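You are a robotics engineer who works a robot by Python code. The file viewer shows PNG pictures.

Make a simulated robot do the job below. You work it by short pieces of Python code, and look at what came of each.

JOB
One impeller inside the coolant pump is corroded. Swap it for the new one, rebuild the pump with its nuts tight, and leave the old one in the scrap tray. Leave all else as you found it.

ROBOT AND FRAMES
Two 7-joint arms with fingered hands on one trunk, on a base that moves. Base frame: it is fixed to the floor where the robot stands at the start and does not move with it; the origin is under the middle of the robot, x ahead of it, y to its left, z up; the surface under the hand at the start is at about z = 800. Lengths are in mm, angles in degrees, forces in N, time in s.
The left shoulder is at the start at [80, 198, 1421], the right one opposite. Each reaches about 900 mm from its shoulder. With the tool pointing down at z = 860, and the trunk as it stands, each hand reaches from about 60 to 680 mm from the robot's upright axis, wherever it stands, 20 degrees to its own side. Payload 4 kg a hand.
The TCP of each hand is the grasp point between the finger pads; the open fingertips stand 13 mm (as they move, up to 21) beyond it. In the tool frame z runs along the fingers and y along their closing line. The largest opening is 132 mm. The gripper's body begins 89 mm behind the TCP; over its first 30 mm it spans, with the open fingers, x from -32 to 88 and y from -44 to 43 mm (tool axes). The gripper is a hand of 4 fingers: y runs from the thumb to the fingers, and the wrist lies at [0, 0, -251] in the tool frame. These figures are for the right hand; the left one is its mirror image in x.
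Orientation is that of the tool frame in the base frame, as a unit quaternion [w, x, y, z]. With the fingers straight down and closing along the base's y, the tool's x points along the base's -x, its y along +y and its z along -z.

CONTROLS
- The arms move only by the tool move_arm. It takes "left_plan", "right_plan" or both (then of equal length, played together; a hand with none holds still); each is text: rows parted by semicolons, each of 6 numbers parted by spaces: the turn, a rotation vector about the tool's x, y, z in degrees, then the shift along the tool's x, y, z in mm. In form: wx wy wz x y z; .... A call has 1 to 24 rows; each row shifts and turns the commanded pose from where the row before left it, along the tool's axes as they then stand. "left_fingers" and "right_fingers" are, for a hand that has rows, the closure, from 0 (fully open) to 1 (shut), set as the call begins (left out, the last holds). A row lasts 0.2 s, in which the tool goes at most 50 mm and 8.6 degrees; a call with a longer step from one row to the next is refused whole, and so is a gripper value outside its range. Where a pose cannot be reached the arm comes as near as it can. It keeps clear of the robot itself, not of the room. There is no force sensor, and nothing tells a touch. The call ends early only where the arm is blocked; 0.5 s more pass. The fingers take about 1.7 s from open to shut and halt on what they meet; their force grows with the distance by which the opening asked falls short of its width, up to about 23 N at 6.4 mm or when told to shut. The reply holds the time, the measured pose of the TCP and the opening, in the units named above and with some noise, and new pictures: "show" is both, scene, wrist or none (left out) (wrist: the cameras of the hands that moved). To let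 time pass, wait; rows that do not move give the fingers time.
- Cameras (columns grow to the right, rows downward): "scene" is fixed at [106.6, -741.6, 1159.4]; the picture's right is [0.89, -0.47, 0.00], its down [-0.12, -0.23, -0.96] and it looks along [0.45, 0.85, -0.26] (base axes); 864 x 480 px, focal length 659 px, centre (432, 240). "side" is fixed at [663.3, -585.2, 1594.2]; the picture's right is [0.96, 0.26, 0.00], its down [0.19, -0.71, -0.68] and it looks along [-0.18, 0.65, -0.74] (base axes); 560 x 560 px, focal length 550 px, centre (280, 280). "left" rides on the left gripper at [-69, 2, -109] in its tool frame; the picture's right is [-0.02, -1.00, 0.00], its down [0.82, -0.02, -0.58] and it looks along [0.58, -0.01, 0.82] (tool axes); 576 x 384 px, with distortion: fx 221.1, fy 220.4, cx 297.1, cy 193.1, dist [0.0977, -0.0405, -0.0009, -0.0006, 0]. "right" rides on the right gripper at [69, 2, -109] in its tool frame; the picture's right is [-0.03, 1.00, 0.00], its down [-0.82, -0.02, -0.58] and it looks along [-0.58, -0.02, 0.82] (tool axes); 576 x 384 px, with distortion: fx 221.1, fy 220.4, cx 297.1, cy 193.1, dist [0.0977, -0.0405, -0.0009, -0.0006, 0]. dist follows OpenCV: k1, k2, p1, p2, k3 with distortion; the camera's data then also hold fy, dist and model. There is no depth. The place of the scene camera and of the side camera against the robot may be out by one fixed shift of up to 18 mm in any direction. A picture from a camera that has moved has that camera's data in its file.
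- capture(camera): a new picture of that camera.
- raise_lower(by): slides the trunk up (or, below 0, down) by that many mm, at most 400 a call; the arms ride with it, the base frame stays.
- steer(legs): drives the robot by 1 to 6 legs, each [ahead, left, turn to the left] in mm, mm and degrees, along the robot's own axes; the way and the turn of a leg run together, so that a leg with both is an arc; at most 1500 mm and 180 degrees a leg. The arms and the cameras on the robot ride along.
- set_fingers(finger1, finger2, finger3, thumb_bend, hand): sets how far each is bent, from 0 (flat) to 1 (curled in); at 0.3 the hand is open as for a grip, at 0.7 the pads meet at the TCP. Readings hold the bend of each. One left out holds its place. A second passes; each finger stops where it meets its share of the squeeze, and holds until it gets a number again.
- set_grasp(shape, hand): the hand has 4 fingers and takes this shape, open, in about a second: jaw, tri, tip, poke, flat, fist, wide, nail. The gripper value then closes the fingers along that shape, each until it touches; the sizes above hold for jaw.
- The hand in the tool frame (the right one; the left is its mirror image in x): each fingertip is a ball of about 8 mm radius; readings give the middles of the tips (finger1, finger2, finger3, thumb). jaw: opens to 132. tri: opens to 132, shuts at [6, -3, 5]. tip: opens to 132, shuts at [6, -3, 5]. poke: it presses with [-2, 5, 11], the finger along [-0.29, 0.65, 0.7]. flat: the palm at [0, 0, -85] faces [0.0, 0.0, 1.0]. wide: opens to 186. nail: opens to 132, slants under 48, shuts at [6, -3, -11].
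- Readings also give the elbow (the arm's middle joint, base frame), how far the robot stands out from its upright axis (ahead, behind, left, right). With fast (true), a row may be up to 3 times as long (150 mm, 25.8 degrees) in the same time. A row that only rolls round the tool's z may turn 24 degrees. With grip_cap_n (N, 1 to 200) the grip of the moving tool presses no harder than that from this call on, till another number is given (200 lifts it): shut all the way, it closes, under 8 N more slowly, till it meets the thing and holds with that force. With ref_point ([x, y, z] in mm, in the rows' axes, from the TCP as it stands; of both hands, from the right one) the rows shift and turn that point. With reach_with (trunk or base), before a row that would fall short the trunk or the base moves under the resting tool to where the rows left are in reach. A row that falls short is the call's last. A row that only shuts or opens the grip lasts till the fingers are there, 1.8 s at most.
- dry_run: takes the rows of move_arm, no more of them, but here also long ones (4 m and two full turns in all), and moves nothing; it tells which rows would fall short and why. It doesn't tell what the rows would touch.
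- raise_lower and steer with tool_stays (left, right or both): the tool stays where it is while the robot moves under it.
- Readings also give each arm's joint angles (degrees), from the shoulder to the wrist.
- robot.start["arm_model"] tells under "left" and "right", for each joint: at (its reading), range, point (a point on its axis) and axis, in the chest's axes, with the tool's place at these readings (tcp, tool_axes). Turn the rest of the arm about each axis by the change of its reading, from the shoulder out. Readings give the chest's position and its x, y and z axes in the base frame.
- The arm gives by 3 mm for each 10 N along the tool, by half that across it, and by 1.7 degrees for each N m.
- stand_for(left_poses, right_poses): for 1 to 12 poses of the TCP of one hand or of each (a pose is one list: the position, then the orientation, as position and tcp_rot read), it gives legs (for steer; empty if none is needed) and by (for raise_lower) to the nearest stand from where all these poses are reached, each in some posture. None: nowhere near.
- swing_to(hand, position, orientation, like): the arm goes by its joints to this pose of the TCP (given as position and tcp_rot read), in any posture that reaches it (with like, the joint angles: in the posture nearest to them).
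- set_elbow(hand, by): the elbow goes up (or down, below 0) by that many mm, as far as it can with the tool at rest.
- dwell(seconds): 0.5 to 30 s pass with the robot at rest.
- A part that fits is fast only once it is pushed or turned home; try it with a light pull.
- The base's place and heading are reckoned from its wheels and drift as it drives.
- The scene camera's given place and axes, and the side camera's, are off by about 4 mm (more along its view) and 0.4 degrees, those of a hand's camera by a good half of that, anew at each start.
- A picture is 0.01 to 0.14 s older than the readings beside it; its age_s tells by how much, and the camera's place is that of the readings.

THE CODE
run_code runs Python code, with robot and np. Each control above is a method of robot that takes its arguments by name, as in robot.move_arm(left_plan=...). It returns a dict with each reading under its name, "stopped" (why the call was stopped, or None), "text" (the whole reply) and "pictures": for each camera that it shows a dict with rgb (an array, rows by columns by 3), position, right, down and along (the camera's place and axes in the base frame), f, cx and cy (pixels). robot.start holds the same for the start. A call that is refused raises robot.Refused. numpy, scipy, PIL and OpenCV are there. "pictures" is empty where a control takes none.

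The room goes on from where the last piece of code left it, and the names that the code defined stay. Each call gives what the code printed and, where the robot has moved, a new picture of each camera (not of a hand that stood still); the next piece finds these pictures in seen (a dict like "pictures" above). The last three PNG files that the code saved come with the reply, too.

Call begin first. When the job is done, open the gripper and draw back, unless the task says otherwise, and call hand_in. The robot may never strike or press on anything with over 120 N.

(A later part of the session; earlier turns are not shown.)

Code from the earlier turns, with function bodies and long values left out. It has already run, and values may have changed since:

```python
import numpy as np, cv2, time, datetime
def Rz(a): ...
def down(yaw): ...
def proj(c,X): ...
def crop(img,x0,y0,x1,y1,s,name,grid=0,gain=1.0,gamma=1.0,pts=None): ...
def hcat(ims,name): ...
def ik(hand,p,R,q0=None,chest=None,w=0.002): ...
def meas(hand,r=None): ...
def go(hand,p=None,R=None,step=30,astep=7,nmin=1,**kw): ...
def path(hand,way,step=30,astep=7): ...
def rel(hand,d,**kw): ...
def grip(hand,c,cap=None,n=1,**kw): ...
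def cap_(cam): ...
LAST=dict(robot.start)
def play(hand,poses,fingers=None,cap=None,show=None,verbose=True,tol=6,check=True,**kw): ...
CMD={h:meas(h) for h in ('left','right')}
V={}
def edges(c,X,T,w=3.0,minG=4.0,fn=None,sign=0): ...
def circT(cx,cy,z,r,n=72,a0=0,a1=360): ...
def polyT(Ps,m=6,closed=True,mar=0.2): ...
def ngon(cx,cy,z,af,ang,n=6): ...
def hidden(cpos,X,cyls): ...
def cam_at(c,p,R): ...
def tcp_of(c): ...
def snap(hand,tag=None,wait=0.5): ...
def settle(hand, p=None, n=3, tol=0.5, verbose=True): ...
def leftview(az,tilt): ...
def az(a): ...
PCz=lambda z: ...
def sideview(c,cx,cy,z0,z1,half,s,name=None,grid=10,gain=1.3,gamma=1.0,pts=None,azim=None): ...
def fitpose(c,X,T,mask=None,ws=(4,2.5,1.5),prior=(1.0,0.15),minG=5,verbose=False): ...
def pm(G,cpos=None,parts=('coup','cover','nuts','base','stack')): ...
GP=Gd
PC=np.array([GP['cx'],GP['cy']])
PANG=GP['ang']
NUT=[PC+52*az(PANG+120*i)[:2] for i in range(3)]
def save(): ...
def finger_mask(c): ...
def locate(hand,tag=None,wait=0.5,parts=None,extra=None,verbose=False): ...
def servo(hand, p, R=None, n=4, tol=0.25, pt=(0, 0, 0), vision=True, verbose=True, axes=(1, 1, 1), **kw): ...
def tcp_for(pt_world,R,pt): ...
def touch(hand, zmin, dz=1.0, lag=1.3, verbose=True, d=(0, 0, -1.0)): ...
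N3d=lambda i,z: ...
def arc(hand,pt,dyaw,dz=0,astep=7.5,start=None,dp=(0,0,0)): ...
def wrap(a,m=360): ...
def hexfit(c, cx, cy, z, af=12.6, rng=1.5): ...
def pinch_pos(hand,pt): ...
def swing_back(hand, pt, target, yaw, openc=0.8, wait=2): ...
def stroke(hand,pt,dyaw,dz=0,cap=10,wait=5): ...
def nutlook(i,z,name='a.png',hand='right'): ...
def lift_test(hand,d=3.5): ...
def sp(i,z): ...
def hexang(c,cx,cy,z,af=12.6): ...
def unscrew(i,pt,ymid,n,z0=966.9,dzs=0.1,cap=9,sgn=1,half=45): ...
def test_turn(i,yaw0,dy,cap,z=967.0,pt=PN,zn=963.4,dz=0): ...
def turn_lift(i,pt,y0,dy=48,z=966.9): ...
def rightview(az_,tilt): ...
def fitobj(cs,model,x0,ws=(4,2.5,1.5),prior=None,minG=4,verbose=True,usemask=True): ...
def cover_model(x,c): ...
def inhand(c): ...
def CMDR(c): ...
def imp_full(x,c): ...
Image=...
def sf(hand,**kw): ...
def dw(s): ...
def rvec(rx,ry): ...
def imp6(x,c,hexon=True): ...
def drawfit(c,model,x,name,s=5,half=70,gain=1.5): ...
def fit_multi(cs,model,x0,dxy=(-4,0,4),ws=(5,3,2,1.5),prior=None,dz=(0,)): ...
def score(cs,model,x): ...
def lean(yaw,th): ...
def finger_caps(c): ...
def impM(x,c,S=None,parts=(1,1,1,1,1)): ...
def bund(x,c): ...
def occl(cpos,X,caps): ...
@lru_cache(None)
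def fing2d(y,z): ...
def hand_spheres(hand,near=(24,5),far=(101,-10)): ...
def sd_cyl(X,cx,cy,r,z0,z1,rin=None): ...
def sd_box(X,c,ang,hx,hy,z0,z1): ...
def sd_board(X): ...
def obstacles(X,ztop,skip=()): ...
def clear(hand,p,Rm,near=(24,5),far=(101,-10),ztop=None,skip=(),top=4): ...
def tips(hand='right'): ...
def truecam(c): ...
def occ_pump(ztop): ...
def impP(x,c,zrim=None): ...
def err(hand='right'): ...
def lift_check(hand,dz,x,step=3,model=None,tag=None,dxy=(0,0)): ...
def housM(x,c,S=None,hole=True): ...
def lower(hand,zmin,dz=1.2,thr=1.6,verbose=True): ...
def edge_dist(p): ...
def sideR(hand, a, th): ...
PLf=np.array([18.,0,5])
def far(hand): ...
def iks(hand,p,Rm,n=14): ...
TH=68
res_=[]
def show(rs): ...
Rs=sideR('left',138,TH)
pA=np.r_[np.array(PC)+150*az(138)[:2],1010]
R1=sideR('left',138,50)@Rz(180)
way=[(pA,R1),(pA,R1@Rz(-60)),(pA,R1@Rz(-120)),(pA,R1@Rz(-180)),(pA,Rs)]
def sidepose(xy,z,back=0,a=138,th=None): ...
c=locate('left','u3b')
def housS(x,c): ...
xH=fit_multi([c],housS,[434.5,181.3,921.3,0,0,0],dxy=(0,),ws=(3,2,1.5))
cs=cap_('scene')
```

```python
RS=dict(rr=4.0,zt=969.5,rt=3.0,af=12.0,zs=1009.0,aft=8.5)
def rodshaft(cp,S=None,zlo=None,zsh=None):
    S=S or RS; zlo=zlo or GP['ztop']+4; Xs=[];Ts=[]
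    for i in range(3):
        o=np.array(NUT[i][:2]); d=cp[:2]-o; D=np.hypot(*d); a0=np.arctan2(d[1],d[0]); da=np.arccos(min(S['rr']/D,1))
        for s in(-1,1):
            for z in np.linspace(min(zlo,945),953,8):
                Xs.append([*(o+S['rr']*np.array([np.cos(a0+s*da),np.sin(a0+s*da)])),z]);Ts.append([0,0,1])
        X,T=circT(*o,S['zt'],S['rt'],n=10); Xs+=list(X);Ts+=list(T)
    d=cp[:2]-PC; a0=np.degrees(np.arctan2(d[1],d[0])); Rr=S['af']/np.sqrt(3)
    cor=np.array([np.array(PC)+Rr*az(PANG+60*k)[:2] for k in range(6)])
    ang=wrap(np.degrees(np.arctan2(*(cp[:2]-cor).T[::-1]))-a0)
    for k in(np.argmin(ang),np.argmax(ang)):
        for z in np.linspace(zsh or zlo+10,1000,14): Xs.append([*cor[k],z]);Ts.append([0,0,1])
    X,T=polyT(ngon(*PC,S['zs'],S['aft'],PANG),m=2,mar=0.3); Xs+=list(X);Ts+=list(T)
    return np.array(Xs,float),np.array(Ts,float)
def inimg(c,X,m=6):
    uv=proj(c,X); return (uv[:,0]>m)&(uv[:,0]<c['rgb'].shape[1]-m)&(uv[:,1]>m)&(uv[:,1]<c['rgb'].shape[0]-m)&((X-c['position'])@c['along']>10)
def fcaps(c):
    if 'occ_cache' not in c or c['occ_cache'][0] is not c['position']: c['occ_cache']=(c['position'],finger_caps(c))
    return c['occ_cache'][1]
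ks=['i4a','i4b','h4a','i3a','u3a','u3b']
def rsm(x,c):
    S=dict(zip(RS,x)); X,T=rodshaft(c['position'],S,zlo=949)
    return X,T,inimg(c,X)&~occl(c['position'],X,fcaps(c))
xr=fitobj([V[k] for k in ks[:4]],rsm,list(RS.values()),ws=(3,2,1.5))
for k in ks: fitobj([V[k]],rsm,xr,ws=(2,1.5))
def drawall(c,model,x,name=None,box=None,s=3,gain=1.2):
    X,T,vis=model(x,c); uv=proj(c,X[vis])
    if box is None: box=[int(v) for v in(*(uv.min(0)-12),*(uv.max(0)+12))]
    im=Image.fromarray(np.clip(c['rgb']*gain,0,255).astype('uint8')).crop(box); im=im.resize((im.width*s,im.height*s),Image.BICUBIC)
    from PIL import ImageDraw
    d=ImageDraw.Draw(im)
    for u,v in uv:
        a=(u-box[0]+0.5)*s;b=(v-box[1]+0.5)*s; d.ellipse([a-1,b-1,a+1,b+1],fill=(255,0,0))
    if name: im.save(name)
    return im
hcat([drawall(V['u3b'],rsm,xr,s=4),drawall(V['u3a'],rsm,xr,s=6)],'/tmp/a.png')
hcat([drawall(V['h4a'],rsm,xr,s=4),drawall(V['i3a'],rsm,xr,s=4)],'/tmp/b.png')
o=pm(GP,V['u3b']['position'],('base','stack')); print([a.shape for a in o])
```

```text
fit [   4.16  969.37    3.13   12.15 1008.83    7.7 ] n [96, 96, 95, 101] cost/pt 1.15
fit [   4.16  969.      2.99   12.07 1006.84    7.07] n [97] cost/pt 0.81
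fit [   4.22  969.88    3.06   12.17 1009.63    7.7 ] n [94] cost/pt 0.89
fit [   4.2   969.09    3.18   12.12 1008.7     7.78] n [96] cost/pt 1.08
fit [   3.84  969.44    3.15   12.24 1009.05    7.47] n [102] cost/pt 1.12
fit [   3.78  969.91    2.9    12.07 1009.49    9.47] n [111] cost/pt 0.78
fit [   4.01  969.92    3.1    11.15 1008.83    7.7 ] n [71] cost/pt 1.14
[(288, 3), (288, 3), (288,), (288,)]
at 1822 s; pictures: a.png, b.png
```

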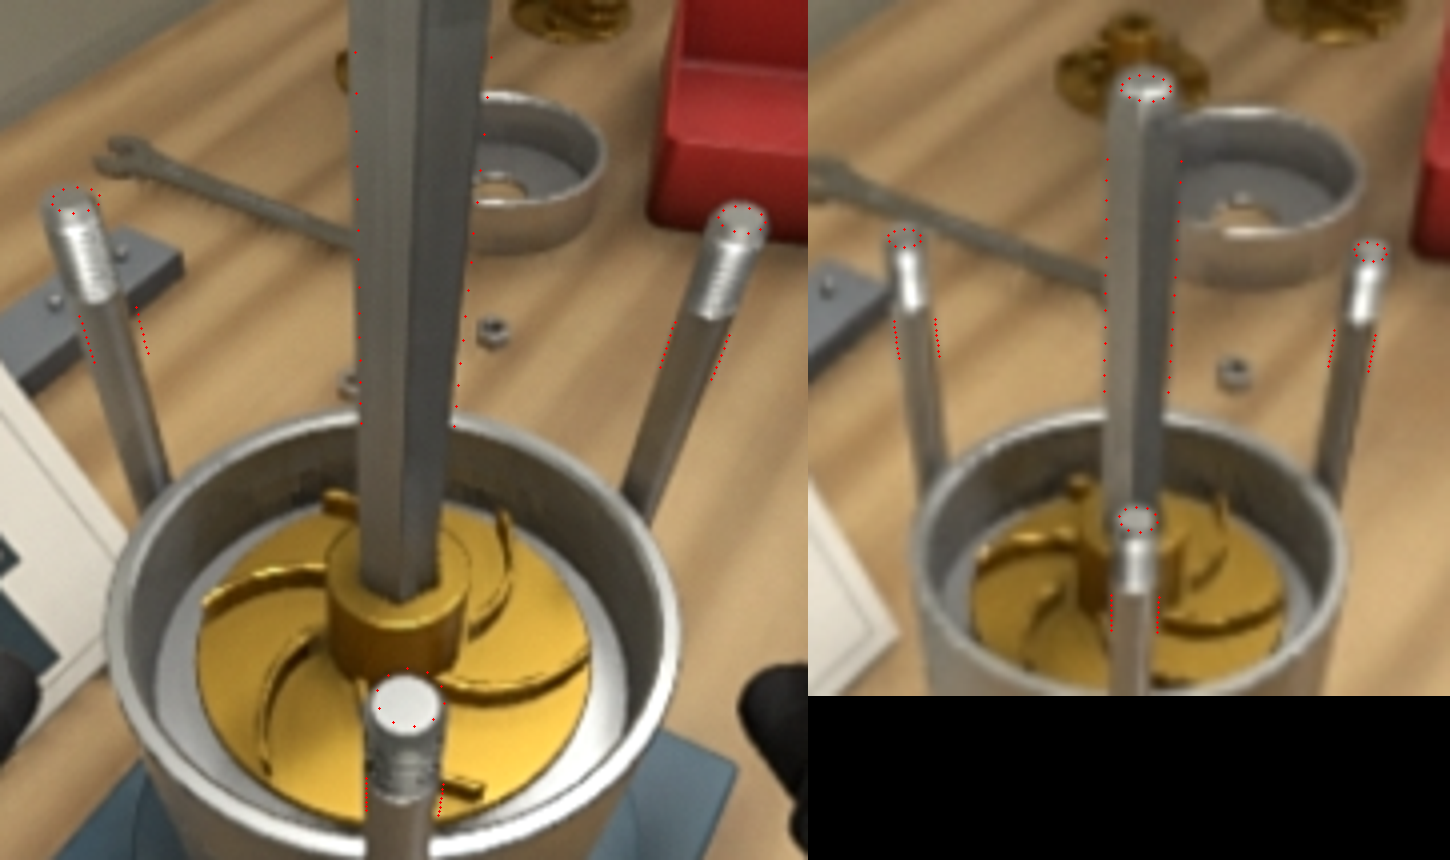

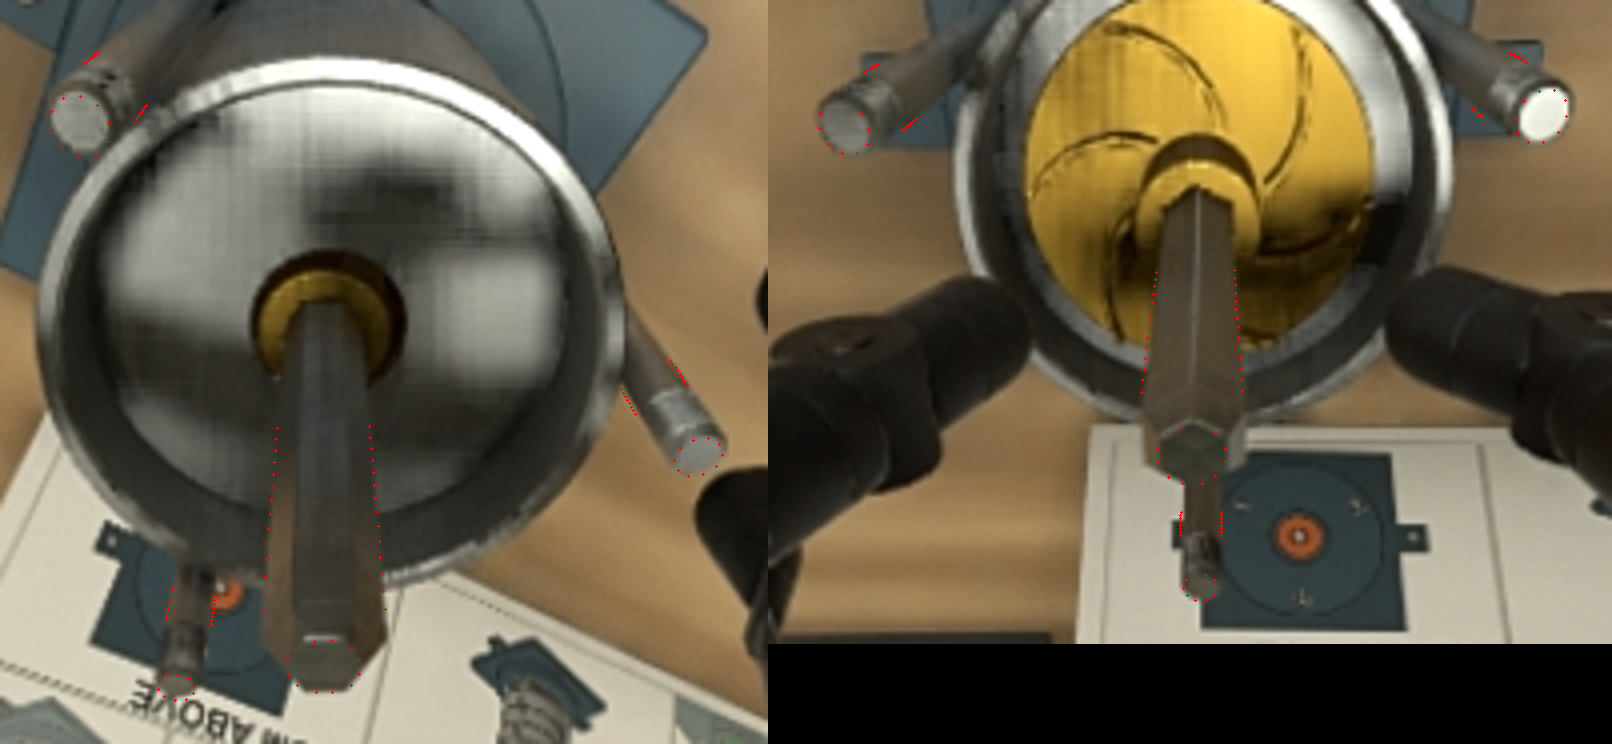

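```python
from scipy.optimize import least_squares
from scipy.spatial.transform import Rotation as Ro
RS.update(rr=4.05,zt=969.5,rt=3.1,af=12.1,zs=1009.0,aft=7.7)
X,T=rodshaft(V['u3b']['position']); o=edges(V['u3b'],X,T,3.0); print([np.shape(a) for a in o],o[0][:2],o[1][:2],proj(V['u3b'],X[:2]))
def pump_pts(c,occ=()):
    cp=c['position']
    Xb,Tb,vb,_=pm(GP,cp,('base',)); vb=np.array(vb,bool)
    X,T=rodshaft(cp); v=np.ones(len(X),bool)
    X=np.vstack([Xb,X]);T=np.vstack([Tb,T]);v=np.r_[vb,v]
    cyl=[(PC[0],PC[1],48.0,830,GP['ztop'])]+list(occ)
    v&=~hidden(cp,X,cyl)
    nb=len(Xb); v[:nb]&=~hidden(cp,Xb,[(NUT[i][0],NUT[i][1],5,830,969.5) for i in range(3)]+[(PC[0],PC[1],8,900,1009)])
    v&=inimg(c,X)&~occl(cp,X,fcaps(c))
    uv=proj(c,X); v&=uv[:,1]<305
    return X[v],T[v]
def loc2(c,occ=(),ws=(4,2.5,1.5),sig=(1.5,0.2),verbose=False):
    p0,R0=tcp_of(c); x=np.zeros(6)
    def cam(x): return cam_at(c,p0+x[:3],Ro.from_rotvec(np.radians(x[3:])).as_matrix()@R0)
    X,T=pump_pts(c,occ)
    for w in ws:
        e,n,ok=edges(cam(x),X,T,w,4.0)[:3]; ok=np.array(ok,bool)
        def f(x): return np.r_[((proj(cam(x),X[ok])-e[ok])*n[ok]).sum(1)/0.5,x[:3]/sig[0],x[3:]/sig[1]]
        s=least_squares(f,x,loss='soft_l1'); x=s.x
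    c2=cam(x); c2['true']=(p0+x[:3],Ro.from_rotvec(np.radians(x[3:])).as_matrix()@R0); c2['dx']=x; c2['npts']=int(ok.sum())
    if verbose: print('loc2',np.round(x,2),ok.sum(),round(s.cost/ok.sum(),2))
    return c2
for k in ks: loc2(V[k],verbose=True)
```

```text
[(118, 2), (118, 2), (118,), (118,)] [[227.62 137.6 ]
 [226.25 133.22]] [[-0.95  0.3 ]
 [-0.95  0.3 ]] [[229.02 137.16]
 [227.63 132.78]]
loc2 [-0.22  0.19  1.09  0.02  0.03  0.11] 149 0.64
loc2 [ 0.33  0.09 -0.91 -0.05  0.15 -0.02] 117 0.41
loc2 [ 0.32  0.25 -0.   -0.09  0.08  0.11] 139 0.3
loc2 [ 0.37 -0.17 -0.23  0.08  0.15  0.04] 139 0.4
loc2 [-0.   -1.02 -0.26  0.16  0.03  0.16] 194 0.28
loc2 [ 0.45 -1.14 -0.8   0.21  0.14 -0.11] 141 0.31
at 1822 s; pictures: none, as the robot has not moved
```

```python
def locS(hand,tag=None,occ=(),verbose=False):
    c=loc2(snap(hand),occ,verbose=verbose)
    if tag: V[tag]=c
    return c
def servo2(hand,p,Rm,pt=(0,0,0),tol=0.4,n=3,occ=(),gain=0.85,rot=True):
    if np.isscalar(Rm): Rm=down(Rm)
    pt=np.array(pt,float)
    for k in range(n+1):
        c=locS(hand,occ=occ); pp,RR=c['true']
        e=np.array(p,float)-(pp+RR@pt); er=Ro.from_matrix(Rm@RR.T).as_rotvec()
        print('  servo',k,np.round(e,2),np.round(np.degrees(er),2))
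        if (np.abs(e).max()<tol and np.degrees(np.abs(er).max())<0.4) or k==n: return c
        P0,R0=CMD[hand]; dR=Ro.from_rotvec(er*(0.7 if rot and np.degrees(np.abs(er).max())>0.25 else 0)).as_matrix()
        Rn=dR@R0; g=gain if np.abs(e).max()<3 else 1.0
        go(hand,P0+R0@pt+g*e-Rn@pt,Rn,step=6,verbose=False)
c=loc2(V['u3b']); xH=fit_multi([c],housS,[434.5,181.3,921.3,0,0,0],dxy=(0,),ws=(3,2,1.5))
def on_z(c,x,z):
    d=x[:3]-c['position']; return x[:3]+d*(z-x[2])/d[2]
HC=on_z(c,xH,921.3)[:2]; print(HC)
c=servo2('left',[*HC,910.5],Rs,pt=PLf,tol=0.5,n=4)
xH=fit_multi([c],housS,xH,dxy=(0,),ws=(3,2,1.5)); print(on_z(c,xH,921.3)); tips('left'); err('left')
for b in(0.39,0.42,0.445):
    sf('left',finger2=b,finger3=b); dw(1.0); tips('left'); err('left')
c=locS('left','u3c'); xH=fit_multi([c],housS,xH,dxy=(0,),ws=(3,2,1.5))
drawfit(c,housS,xH,'/tmp/a.png',half=110,s=4,gain=1.2)
cs=cap_('scene'); crop(cs['rgb'],230,130,400,290,5,'/tmp/b.png',gain=1.3)
```

```text
best 3657.8 [434.56 182.08 920.96  -0.     0.24   0.65]
[434.36 182.26]
  servo 0 [10.78 -9.54 -1.29] [-0.09  0.22  0.17]
  servo 1 [-0.77  1.09 -0.46] [0.07 0.3  0.17]
  servo 2 [ 0.22 -0.24  0.4 ] [-0.11 -0.22  0.17]
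best 3783.4 [434.88 181.65 920.43   0.    -0.34   0.28]
[434.46 182.06 921.3 ]
[[-17.9, 73.4, 5.3], [18.1, 66.7, 5.0], [17.6, -65.6, 4.6], [-18.8, -73.2, 6.5]] [0.29, 0.35, 0.35, 0.3]
   err tool [ 0.3 -0.8 -0.2] world [-0.8 -0.3 -0.2]
[[-17.9, 73.4, 5.3], [18.1, 58.8, 4.7], [17.8, -59.6, 4.8], [-18.8, -73.2, 6.5]] [0.29, 0.39, 0.39, 0.31]
   err tool [ 0.4 -0.7 -0.3] world [-0.8 -0.2 -0.2]
[[-17.9, 73.4, 5.3], [18.4, 55.3, 4.8], [18.3, -55.1, 5.1], [-18.8, -73.2, 6.5]] [0.29, 0.42, 0.42, 0.31]
   err tool [ 0.4 -0.7 -0.3] world [-0.8 -0.2 -0.2]
[[-17.9, 73.4, 5.3], [17.7, 52.5, 3.6], [17.6, -52.7, 5.0], [-18.8, -73.2, 6.5]] [0.29, 0.44, 0.43, 0.31]
   err tool [ 0.3 -0.8  0.1] world [-0.6 -0.5 -0.3]
best 3786.4 [434.86 181.74 920.27   0.    -0.3    0.37]
at 1831 s; pictures: scene, left, side, a.png, b.png
```

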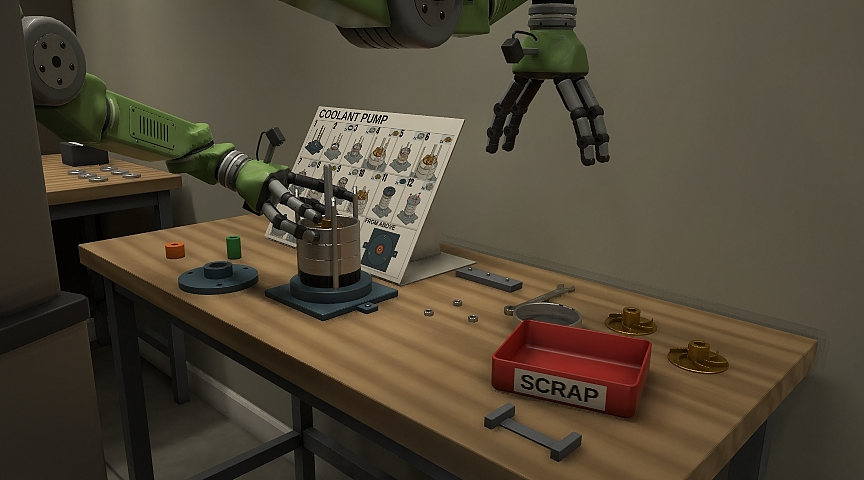

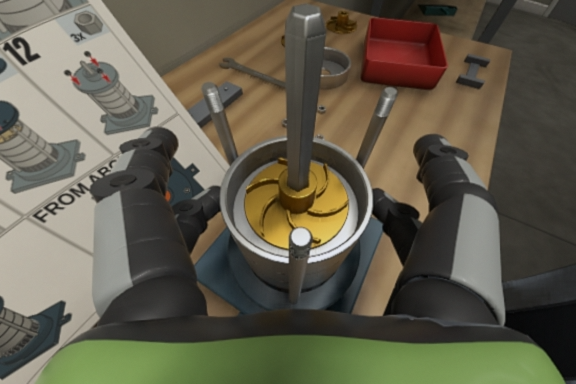

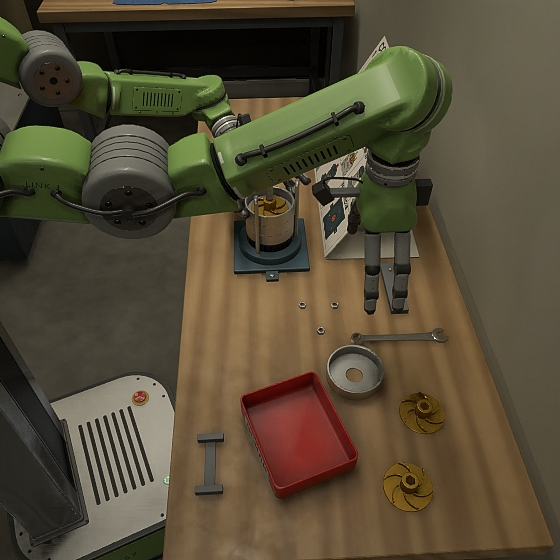

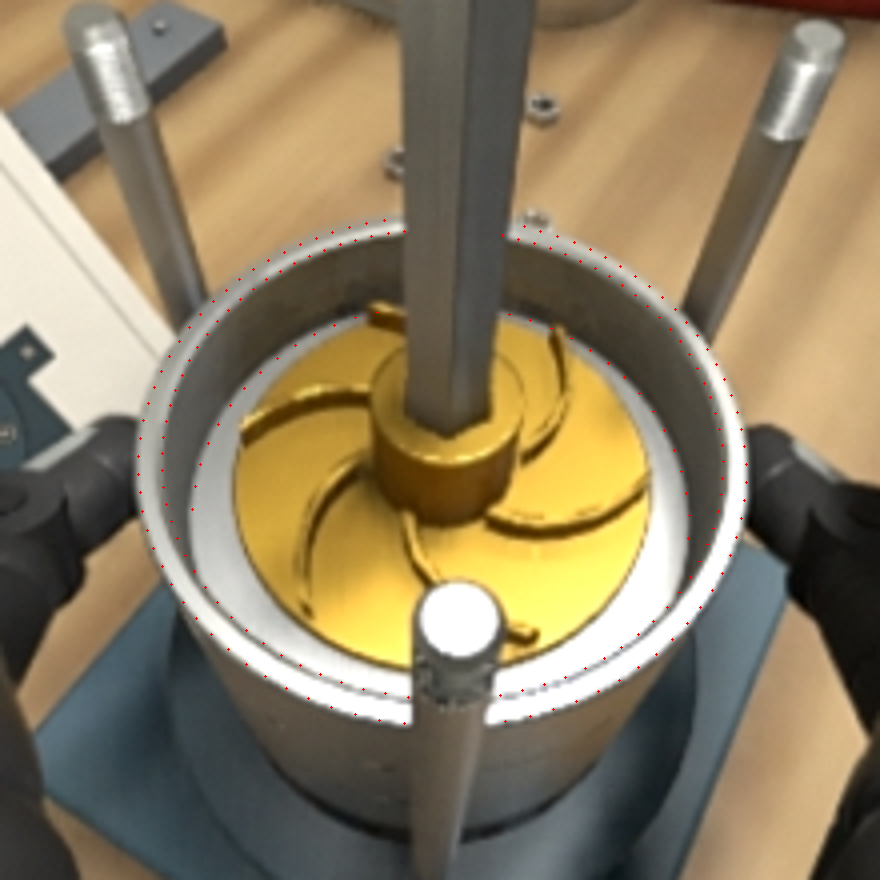

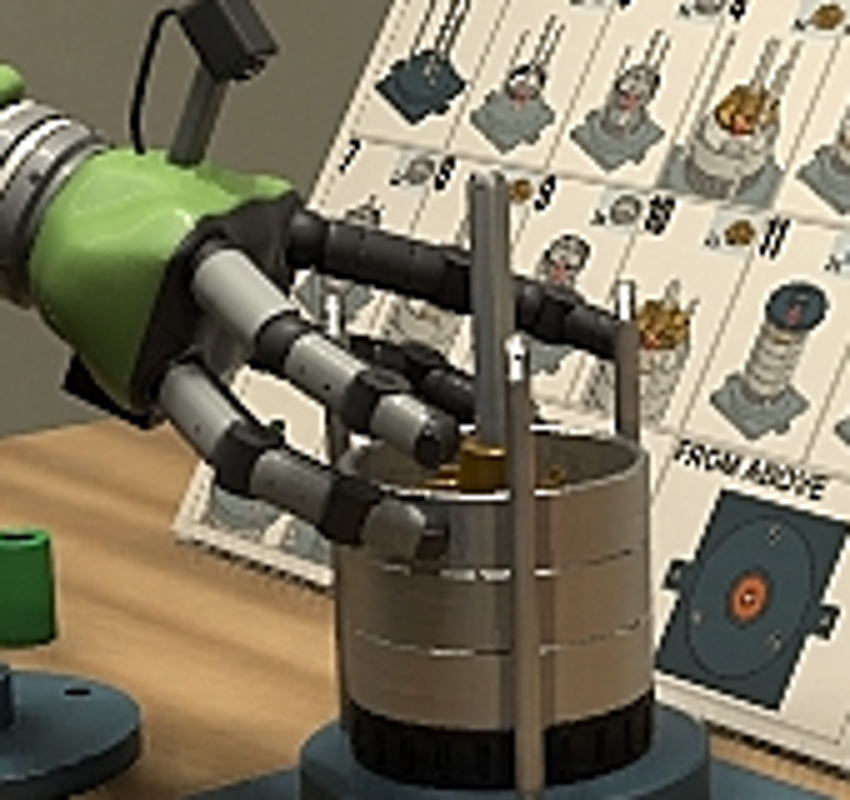

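```python
for b in(0.465,0.485):
    sf('left',finger2=b,finger3=b); dw(1.0); tips('left'); err('left')
def housOcc(x): return [(x[0],x[1],48.0,x[2]-24,x[2])]
def liftS(dz,x,step=2,dxy=(0,0),tag=None,hand='left'):
    rel(hand,[dxy[0],dxy[1],dz],step=step,verbose=False)
    x=x+np.array([dxy[0],dxy[1],dz,0,0,0])
    c=locS(hand,tag,occ=housOcc(x)); pp=c['true'][0]+c['true'][1]@far(hand)
    if 'rel' in HOLD: x[:3]=pp+HOLD['rel']
    x=fitobj([c],housS,x,ws=(3,2,1.5),verbose=False); HOLD['rel']=x[:3]-pp
    e=meas(hand)[0]-CMD[hand][0]
    print('pinch',np.round(pp,1),'H',np.round(x[[0,1,2,4,5]],1),'rel',np.round(x[:3]-pp,1),'err',np.round(e,1),LAST[hand+'_fingertips'][1],LAST[hand+'_fingertips'][2])
    return x,c
HOLD={}
xH,c=liftS(0,xH)
for k in range(3): xH,c=liftS(2.5,xH)
drawfit(c,housS,xH,'/tmp/a.png',half=110,s=4,gain=1.2)
cs=cap_('scene'); crop(cs['rgb'],260,160,390,280,7,'/tmp/b.png',gain=1.3)
```

```text
[[-17.9, 73.4, 5.3], [18.0, 50.8, 5.0], [17.9, -47.2, 5.5], [-18.8, -73.2, 6.5]] [0.29, 0.44, 0.46, 0.31]
   err tool [-0.6 -1.3 -0.9] world [-1.4 -0.5  0.9]
[[-17.9, 73.4, 5.3], [18.0, 50.8, 5.0], [17.9, -47.2, 5.5], [-18.8, -73.2, 6.5]] [0.29, 0.44, 0.46, 0.31]
   err tool [-0.6 -1.2 -1.2] world [-1.5 -0.3  1. ]
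pinch [433.7 182.6 910.6] H [435.6 182.8 920.9  -0.    0.8] rel [ 1.9  0.2 10.3] err [-1.5 -0.3  1. ] [18.0, 50.8, 5.0] [17.9, -47.2, 5.5]
pinch [434.2 183.2 913.1] H [435.5 182.9 921.   -0.2   1. ] rel [ 1.3 -0.2  8. ] err [-0.8  1.5  1.2] [17.9, 48.4, 4.8] [18.4, -47.9, 4.3]
pinch [434.3 182.4 915.8] H [435.5 183.1 921.4  -0.1   0.2] rel [1.2 0.7 5.6] err [-0.3 -0.2  0.5] [17.6, 48.8, 4.9] [18.0, -46.6, 5.3]
pinch [434.4 182.6 917.5] H [435.6 183.1 921.   -0.3   0.1] rel [1.2 0.4 3.5] err [-1.1  1.3 -0.2] [17.8, 50.1, 5.4] [18.1, -45.7, 5.0]
at 1840 s; pictures: scene, left, side, a.png, b.png
```

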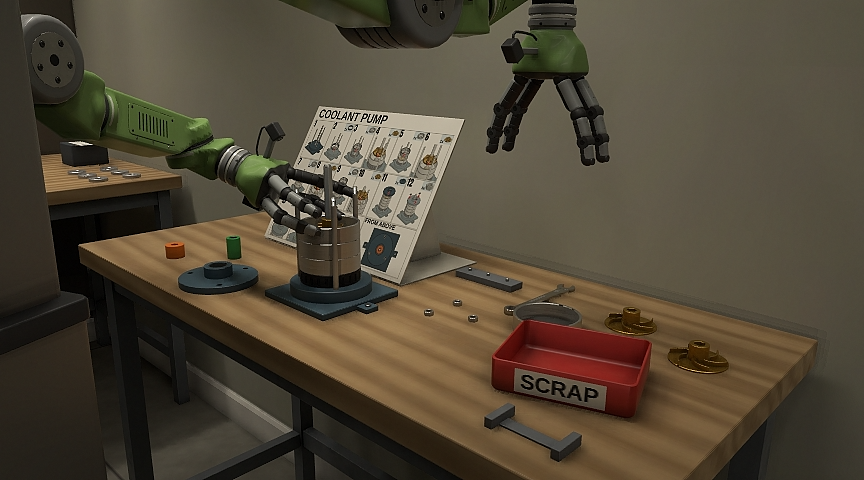

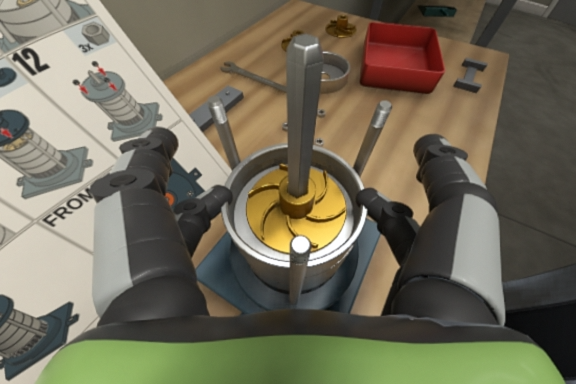

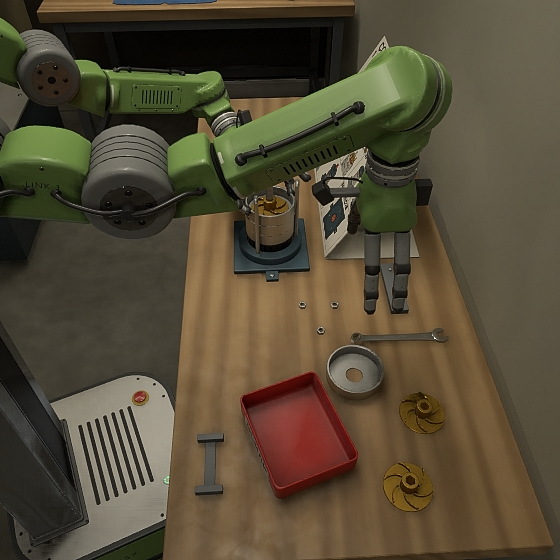

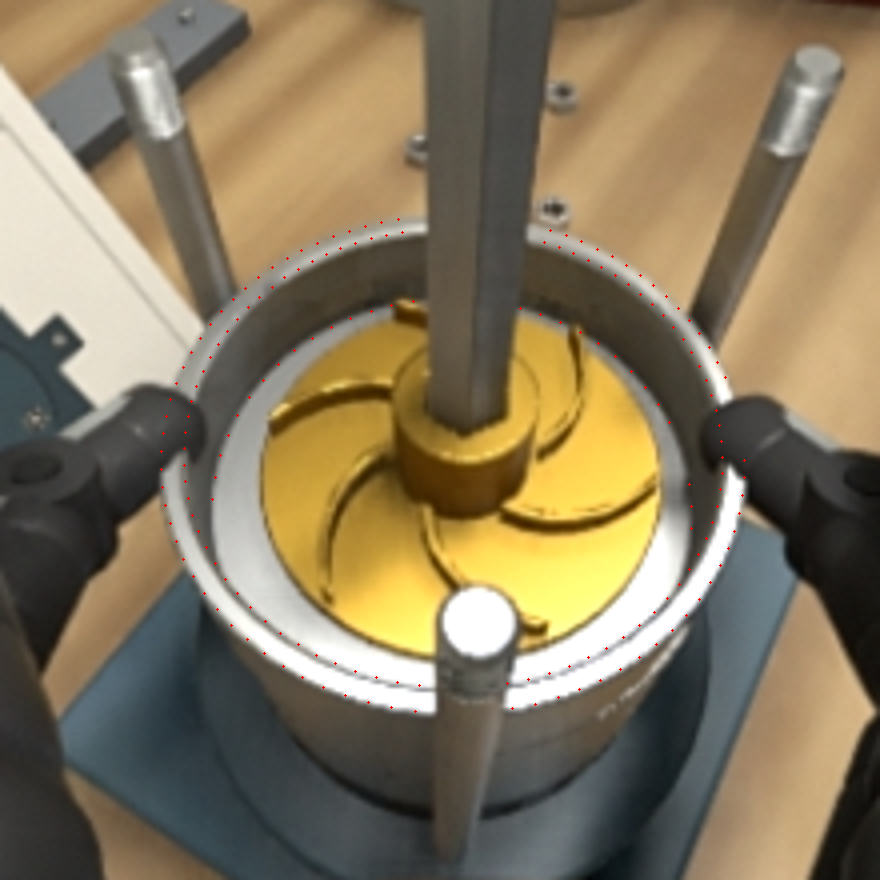

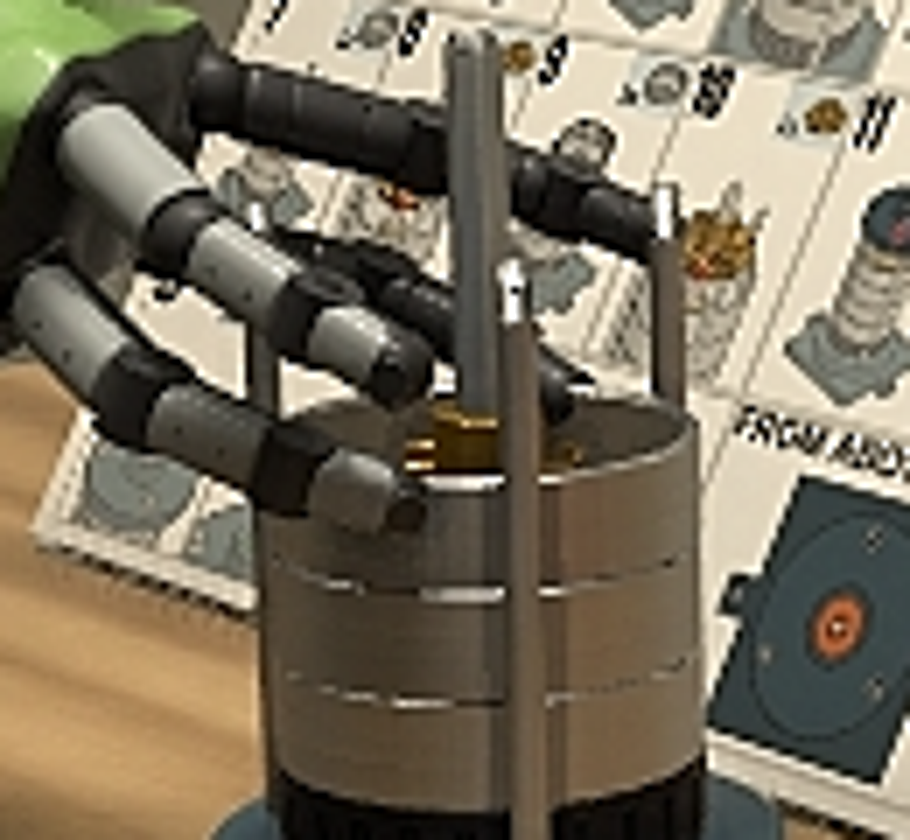

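```python
sf('left',finger2=0.38,finger3=0.38); dw(1); tips('left')
go('left',CMD['left'][0]+[0,0,-7],Rs,step=4)
c=servo2('left',[*PC,909.5],Rs,pt=PLf,tol=0.4,n=4); err('left')
xH=fit_multi([c],housS,[435.5,183,921,0,0,0],dxy=(0,),ws=(3,2,1.5)); print(on_z(c,xH,921.3))
print(clear('left',*sidepose(PC,909.5),near=(40,5),far=(48,5),skip=('stack',)))
grip('left',0.3,cap=20,n=3); tips('left'); err('left')
grip('left',0.5,cap=20,n=5); tips('left'); err('left')
c=locS('left','u3d'); xH=fit_multi([c],housS,xH,dxy=(0,),ws=(3,2,1.5))
drawfit(c,housS,xH,'/tmp/a.png',half=110,s=4,gain=1.2)
cs=cap_('scene'); crop(cs['rgb'],260,160,390,280,7,'/tmp/b.png',gain=1.3)
```

```text
[[-17.9, 73.4, 5.3], [18.7, 61.4, 5.5], [17.9, -62.1, 5.4], [-18.5, -74.1, 5.2]] [0.29, 0.38, 0.38, 0.31]
left t=1842.7 p [434.7 182.6 931.6] yaw 179.9 z-ax [0.688, -0.624, -0.372] err [-1.17  1.16  1.68] [-0.14 -0.11 -0.19] open 133.2 q [5, -13, 52, 32, 100, -97, 13] 
  servo 0 [ 0.85 -1.65 -1.74] [-0.03  0.12  0.21]
  servo 1 [-0.55 -0.74  0.05] [-0.04  0.13  0.19]
  servo 2 [-0.54  0.45 -1.28] [0.02 0.21 0.22]
  servo 3 [0.56 0.15 0.53] [0.01 0.13 0.19]
  servo 4 [0.55 0.13 0.5 ] [0.   0.14 0.2 ]
   err tool [-0.5 -0.4 -1. ] world [-0.8  0.2  0.8]
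best 3820.7 [435.53 183.1  921.3    0.    -0.09  -0.03]
[435.53 183.1  921.3 ]
[(1.4, 'rod2', 'near2'), (1.5, 'rod0', 'near2'), (15.6, 'rod1', 'palm'), (27.2, 'shaft', 'near2')]
left t=1848.8 p [435.3 180.2 928.5] yaw 179.9 z-ax [0.688, -0.624, -0.372] err [-0.83  0.29  0.64] [-0.14 -0.11 -0.19] open 94.1 q [5, -13, 52, 32, 99, -96, 13] 
[[-18.0, 55.7, 4.8], [18.3, 56.5, 5.6], [18.2, -54.6, 4.7], [-17.7, -55.1, 5.6]] [0.42, 0.41, 0.42, 0.41]
   err tool [-0.3 -0.3 -1. ] world [-0.8  0.3  0.6]
left t=1851.5 p [435.2 180.5 928.8] yaw 179.8 z-ax [0.688, -0.624, -0.371] err [-0.93  0.59  0.94] [-0.17 -0.17 -0.22] open 71.3 q [5, -13, 52, 32, 99, -96, 13] 
[[-18.2, 40.8, 5.2], [17.9, 48.1, 4.8], [17.8, -48.0, 5.1], [-19.5, -41.4, 4.5]] [0.5, 0.46, 0.46, 0.49]
   err tool [-0.5 -0.2 -1.4] world [-0.9  0.6  0.9]
best 3564.7 [434.44 181.42 920.23   0.    -0.42   0.02]
at 1852 s; pictures: scene, left, side, a.png, b.png
```

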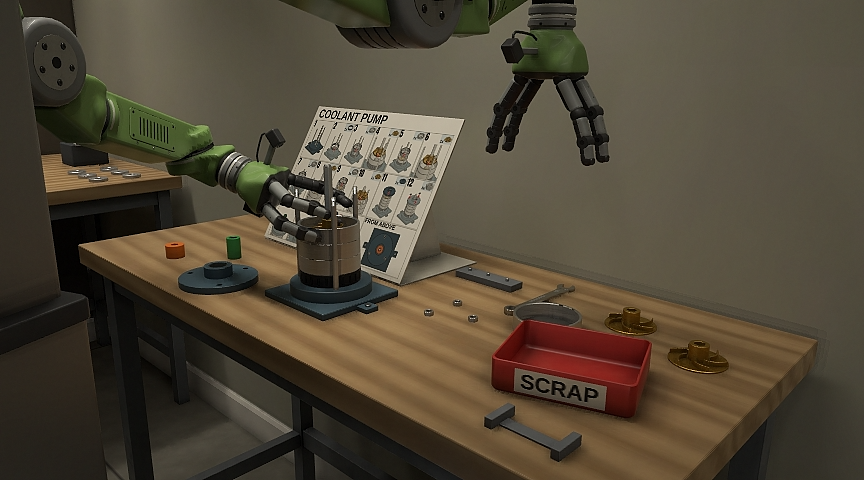

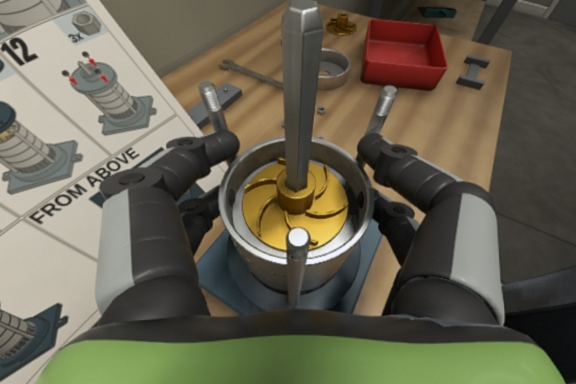

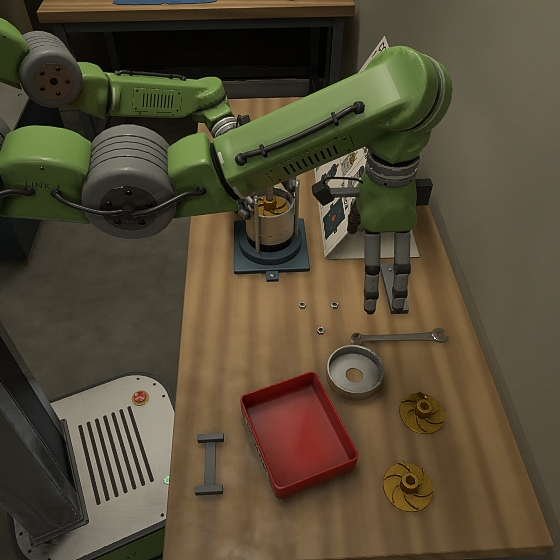

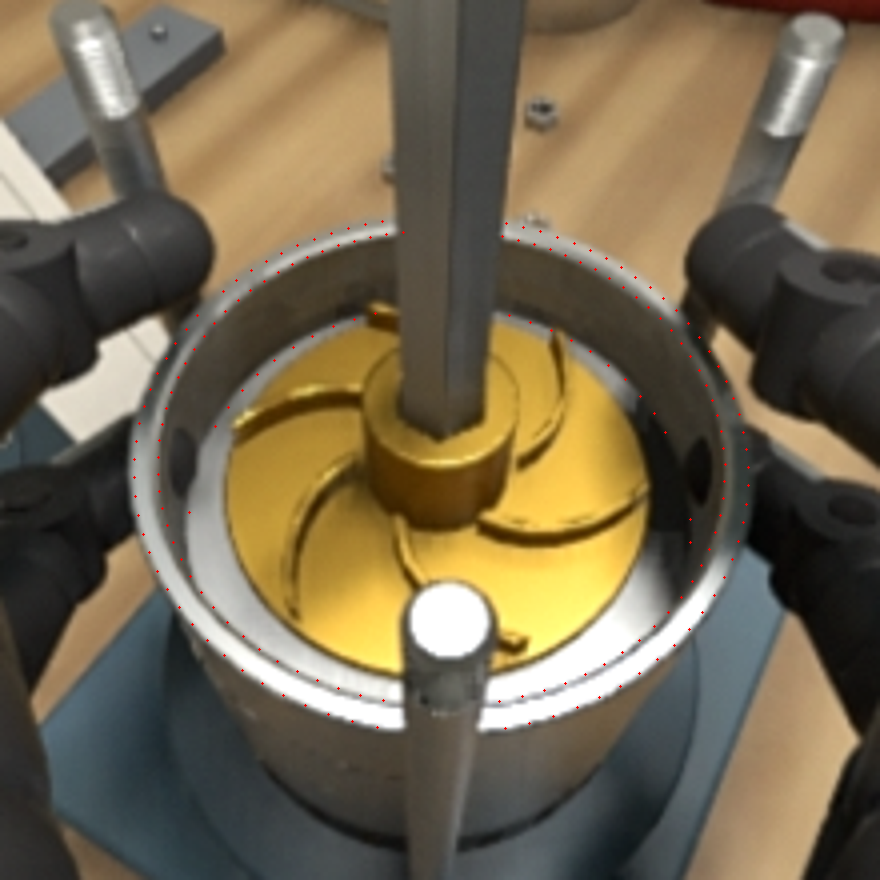

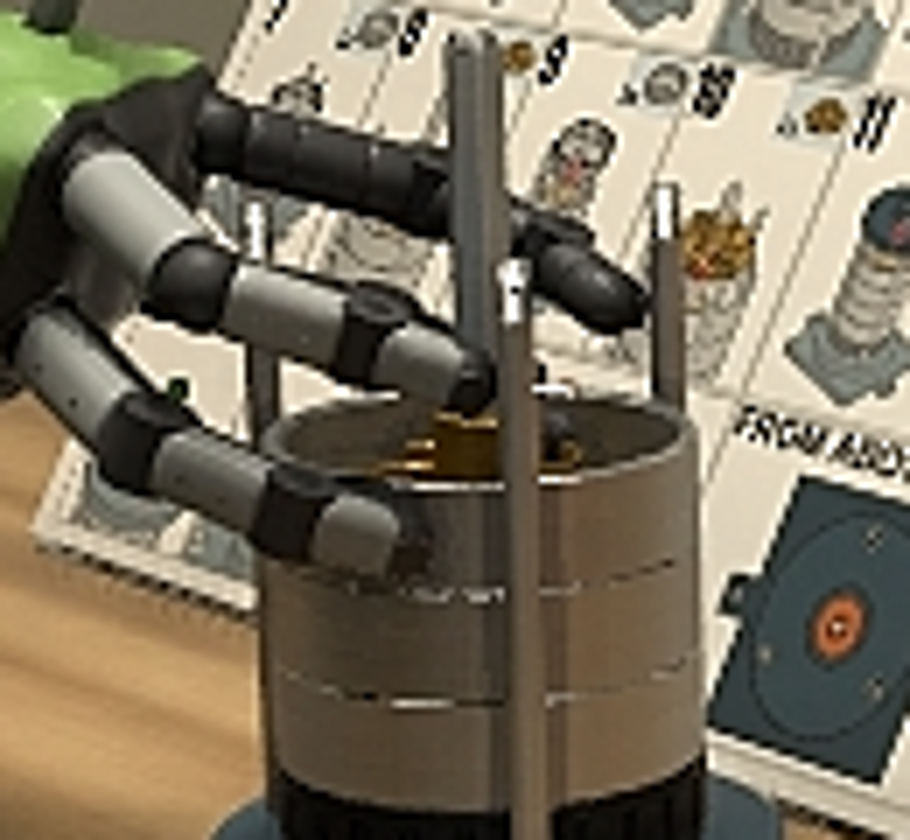

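```python
grip('left',0.65,cap=20,n=5); tips('left'); err('left')
HOLD={}
xH,c=liftS(0,xH)
for k in range(3):
    xH,c=liftS(2,xH)
    if HOLD['rel'][2]<7.5: break
drawfit(c,housS,xH,'/tmp/a.png',half=110,s=4,gain=1.2)
cs=cap_('scene'); crop(cs['rgb'],260,160,390,280,7,'/tmp/b.png',gain=1.3)
```

```text
left t=1854.5 p [435.3 180.5 929. ] yaw 179.8 z-ax [0.689, -0.624, -0.369] err [-0.83  0.59  1.14] [-0.2  -0.26 -0.2 ] open 57.9 q [5, -13, 52, 32, 99, -96, 13] 
[[-18.2, 31.3, 5.0], [18.5, 48.0, 6.9], [17.3, -47.7, 6.2], [-19.2, -31.0, 5.8]] [0.56, 0.46, 0.46, 0.56]
   err tool [-0.7 -0.1 -1.4] world [-0.8  0.6  1.1]
pinch [434.7 181.2 909.3] H [434.7 181.1 919.2  -1.1  -1.6] rel [ 0.  -0.1 10. ] err [-0.9  0.5  1.1] [18.5, 48.0, 6.9] [17.3, -47.7, 6.2]
pinch [434.3 181.  910.3] H [434.5 180.8 919.1  -1.3  -1.6] rel [ 0.2 -0.2  8.8] err [-1.4  0.7  0. ] [18.5, 48.0, 6.9] [17.3, -47.7, 6.2]
pinch [434.1 181.  911.9] H [434.7 180.9 919.8  -1.7  -1.8] rel [ 0.6 -0.2  7.9] err [-2.4  0.1 -0.2] [18.5, 48.0, 6.9] [17.3, -47.7, 6.2]
pinch [434.7 180.5 914.1] H [434.8 180.3 922.7  -1.   -1.4] rel [ 0.1 -0.1  8.6] err [-0.4 -1.2 -0.8] [18.5, 48.0, 6.9] [17.3, -47.7, 6.2]
at 1867 s; pictures: scene, left, side, a.png, b.png
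```

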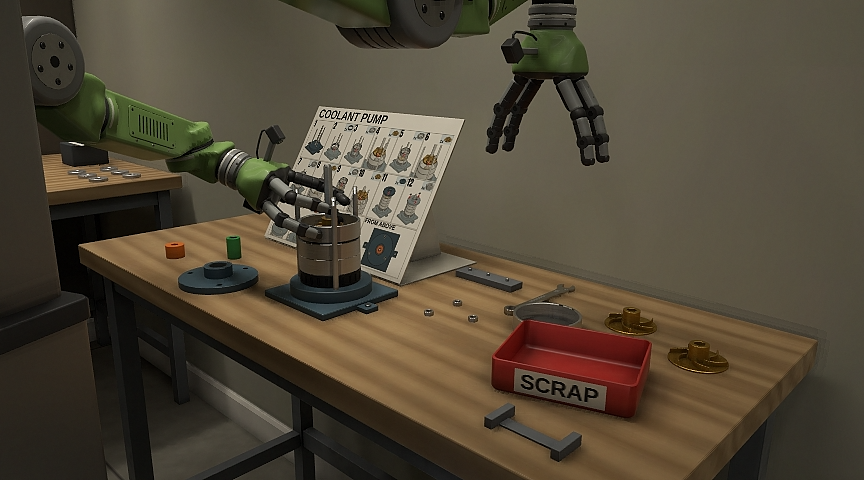

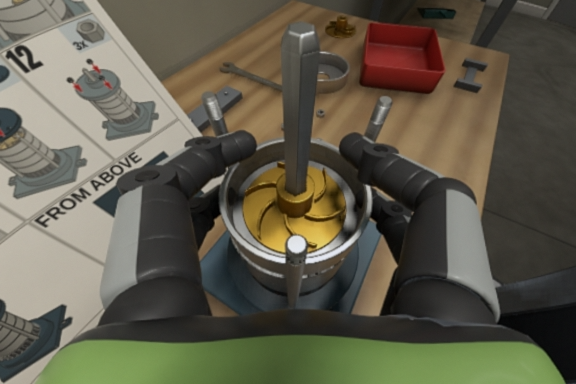

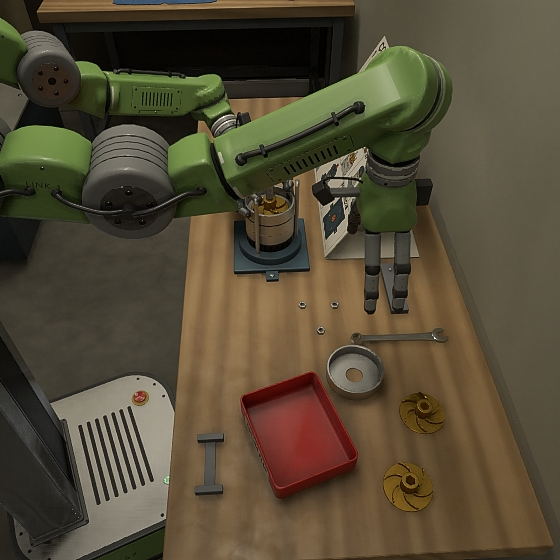

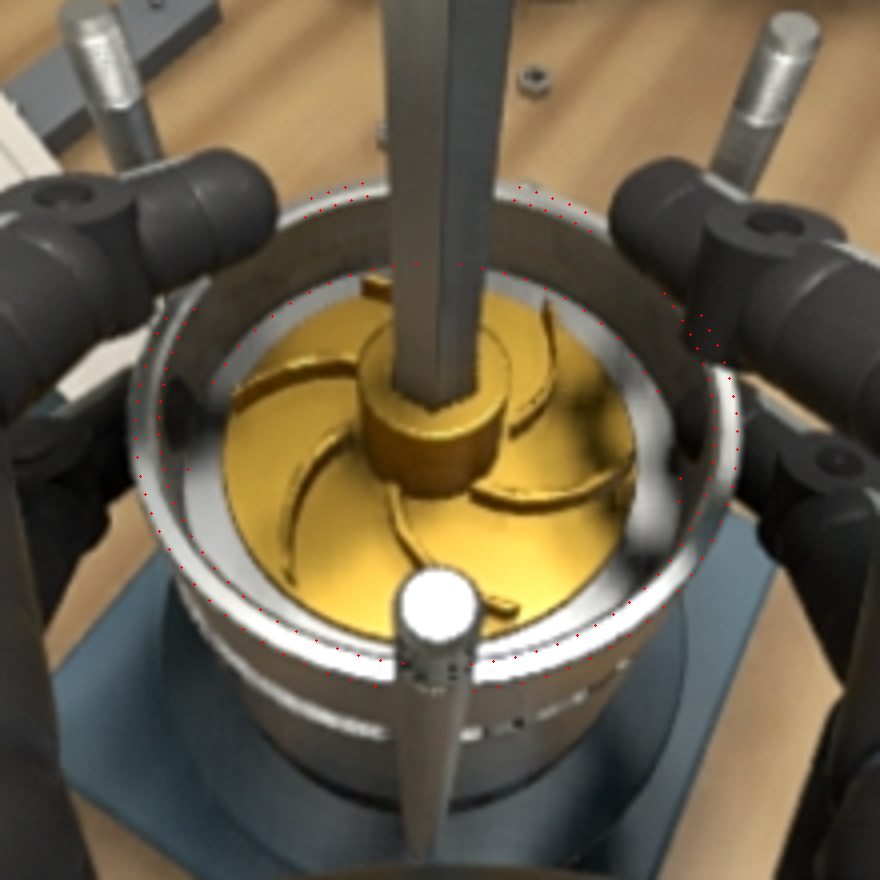

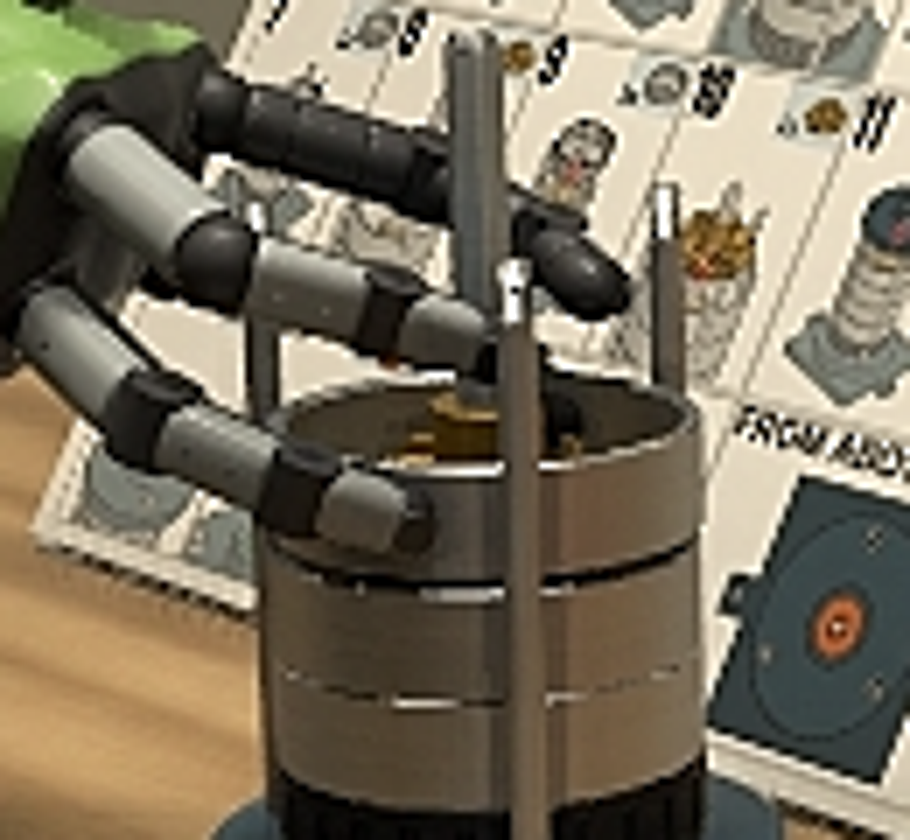

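```python
d=np.array([0.4,0.5])
for k in range(6):
    xH,c=liftS(5 if k<2 else 9,xH,step=3,dxy=d)
    pp=c['true'][0]+c['true'][1]@PLf; d=np.clip((np.array([434.9,181.1])-pp[:2])*0.5,-0.7,0.7)
    if HOLD['rel'][2]<6: print('slip?'); break
drawfit(c,housS,xH,'/tmp/a.png',half=110,s=4,gain=1.2)
cs=cap_('scene'); crop(cs['rgb'],260,140,390,260,7,'/tmp/b.png',gain=1.3)
```

```text
pinch [435.  181.9 921. ] H [435.1 181.7 929.6  -1.2  -1.6] rel [ 0.1 -0.2  8.5] err [-0.1  0.2  0.7] [18.5, 48.0, 6.9] [17.3, -47.7, 6.2]
pinch [435.1 181.3 922.9] H [435.3 181.1 931.5  -1.1  -1.5] rel [ 0.1 -0.2  8.6] err [-0.4 -0.3 -1.5] [18.5, 48.0, 6.9] [17.3, -47.7, 6.2]
pinch [435.7 181.1 933.5] H [435.7 180.8 942.2  -0.9  -1.5] rel [ 0.1 -0.3  8.7] err [-0.3  0.4 -0.3] [18.5, 48.0, 6.9] [17.3, -47.7, 6.2]
pinch [435.8 181.6 942.7] H [435.9 181.3 951.2  -0.8  -1.5] rel [ 0.1 -0.3  8.5] err [0.5 0.2 0. ] [18.5, 48.0, 6.9] [17.3, -47.7, 6.2]
pinch [434.8 181.8 951.8] H [434.9 181.5 960.3  -0.9  -1.5] rel [ 0.1 -0.3  8.5] err [-0.   1.3  0.2] [18.5, 48.0, 6.9] [17.3, -47.7, 6.2]
pinch [434.5 181.1 960.8] H [434.7 180.8 969.2  -1.   -1.6] rel [ 0.2 -0.3  8.3] err [-0.7  0.1  0.5] [18.5, 48.0, 6.9] [17.3, -47.7, 6.2]
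at 1887 s; pictures: scene, left, side, a.png, b.png
```

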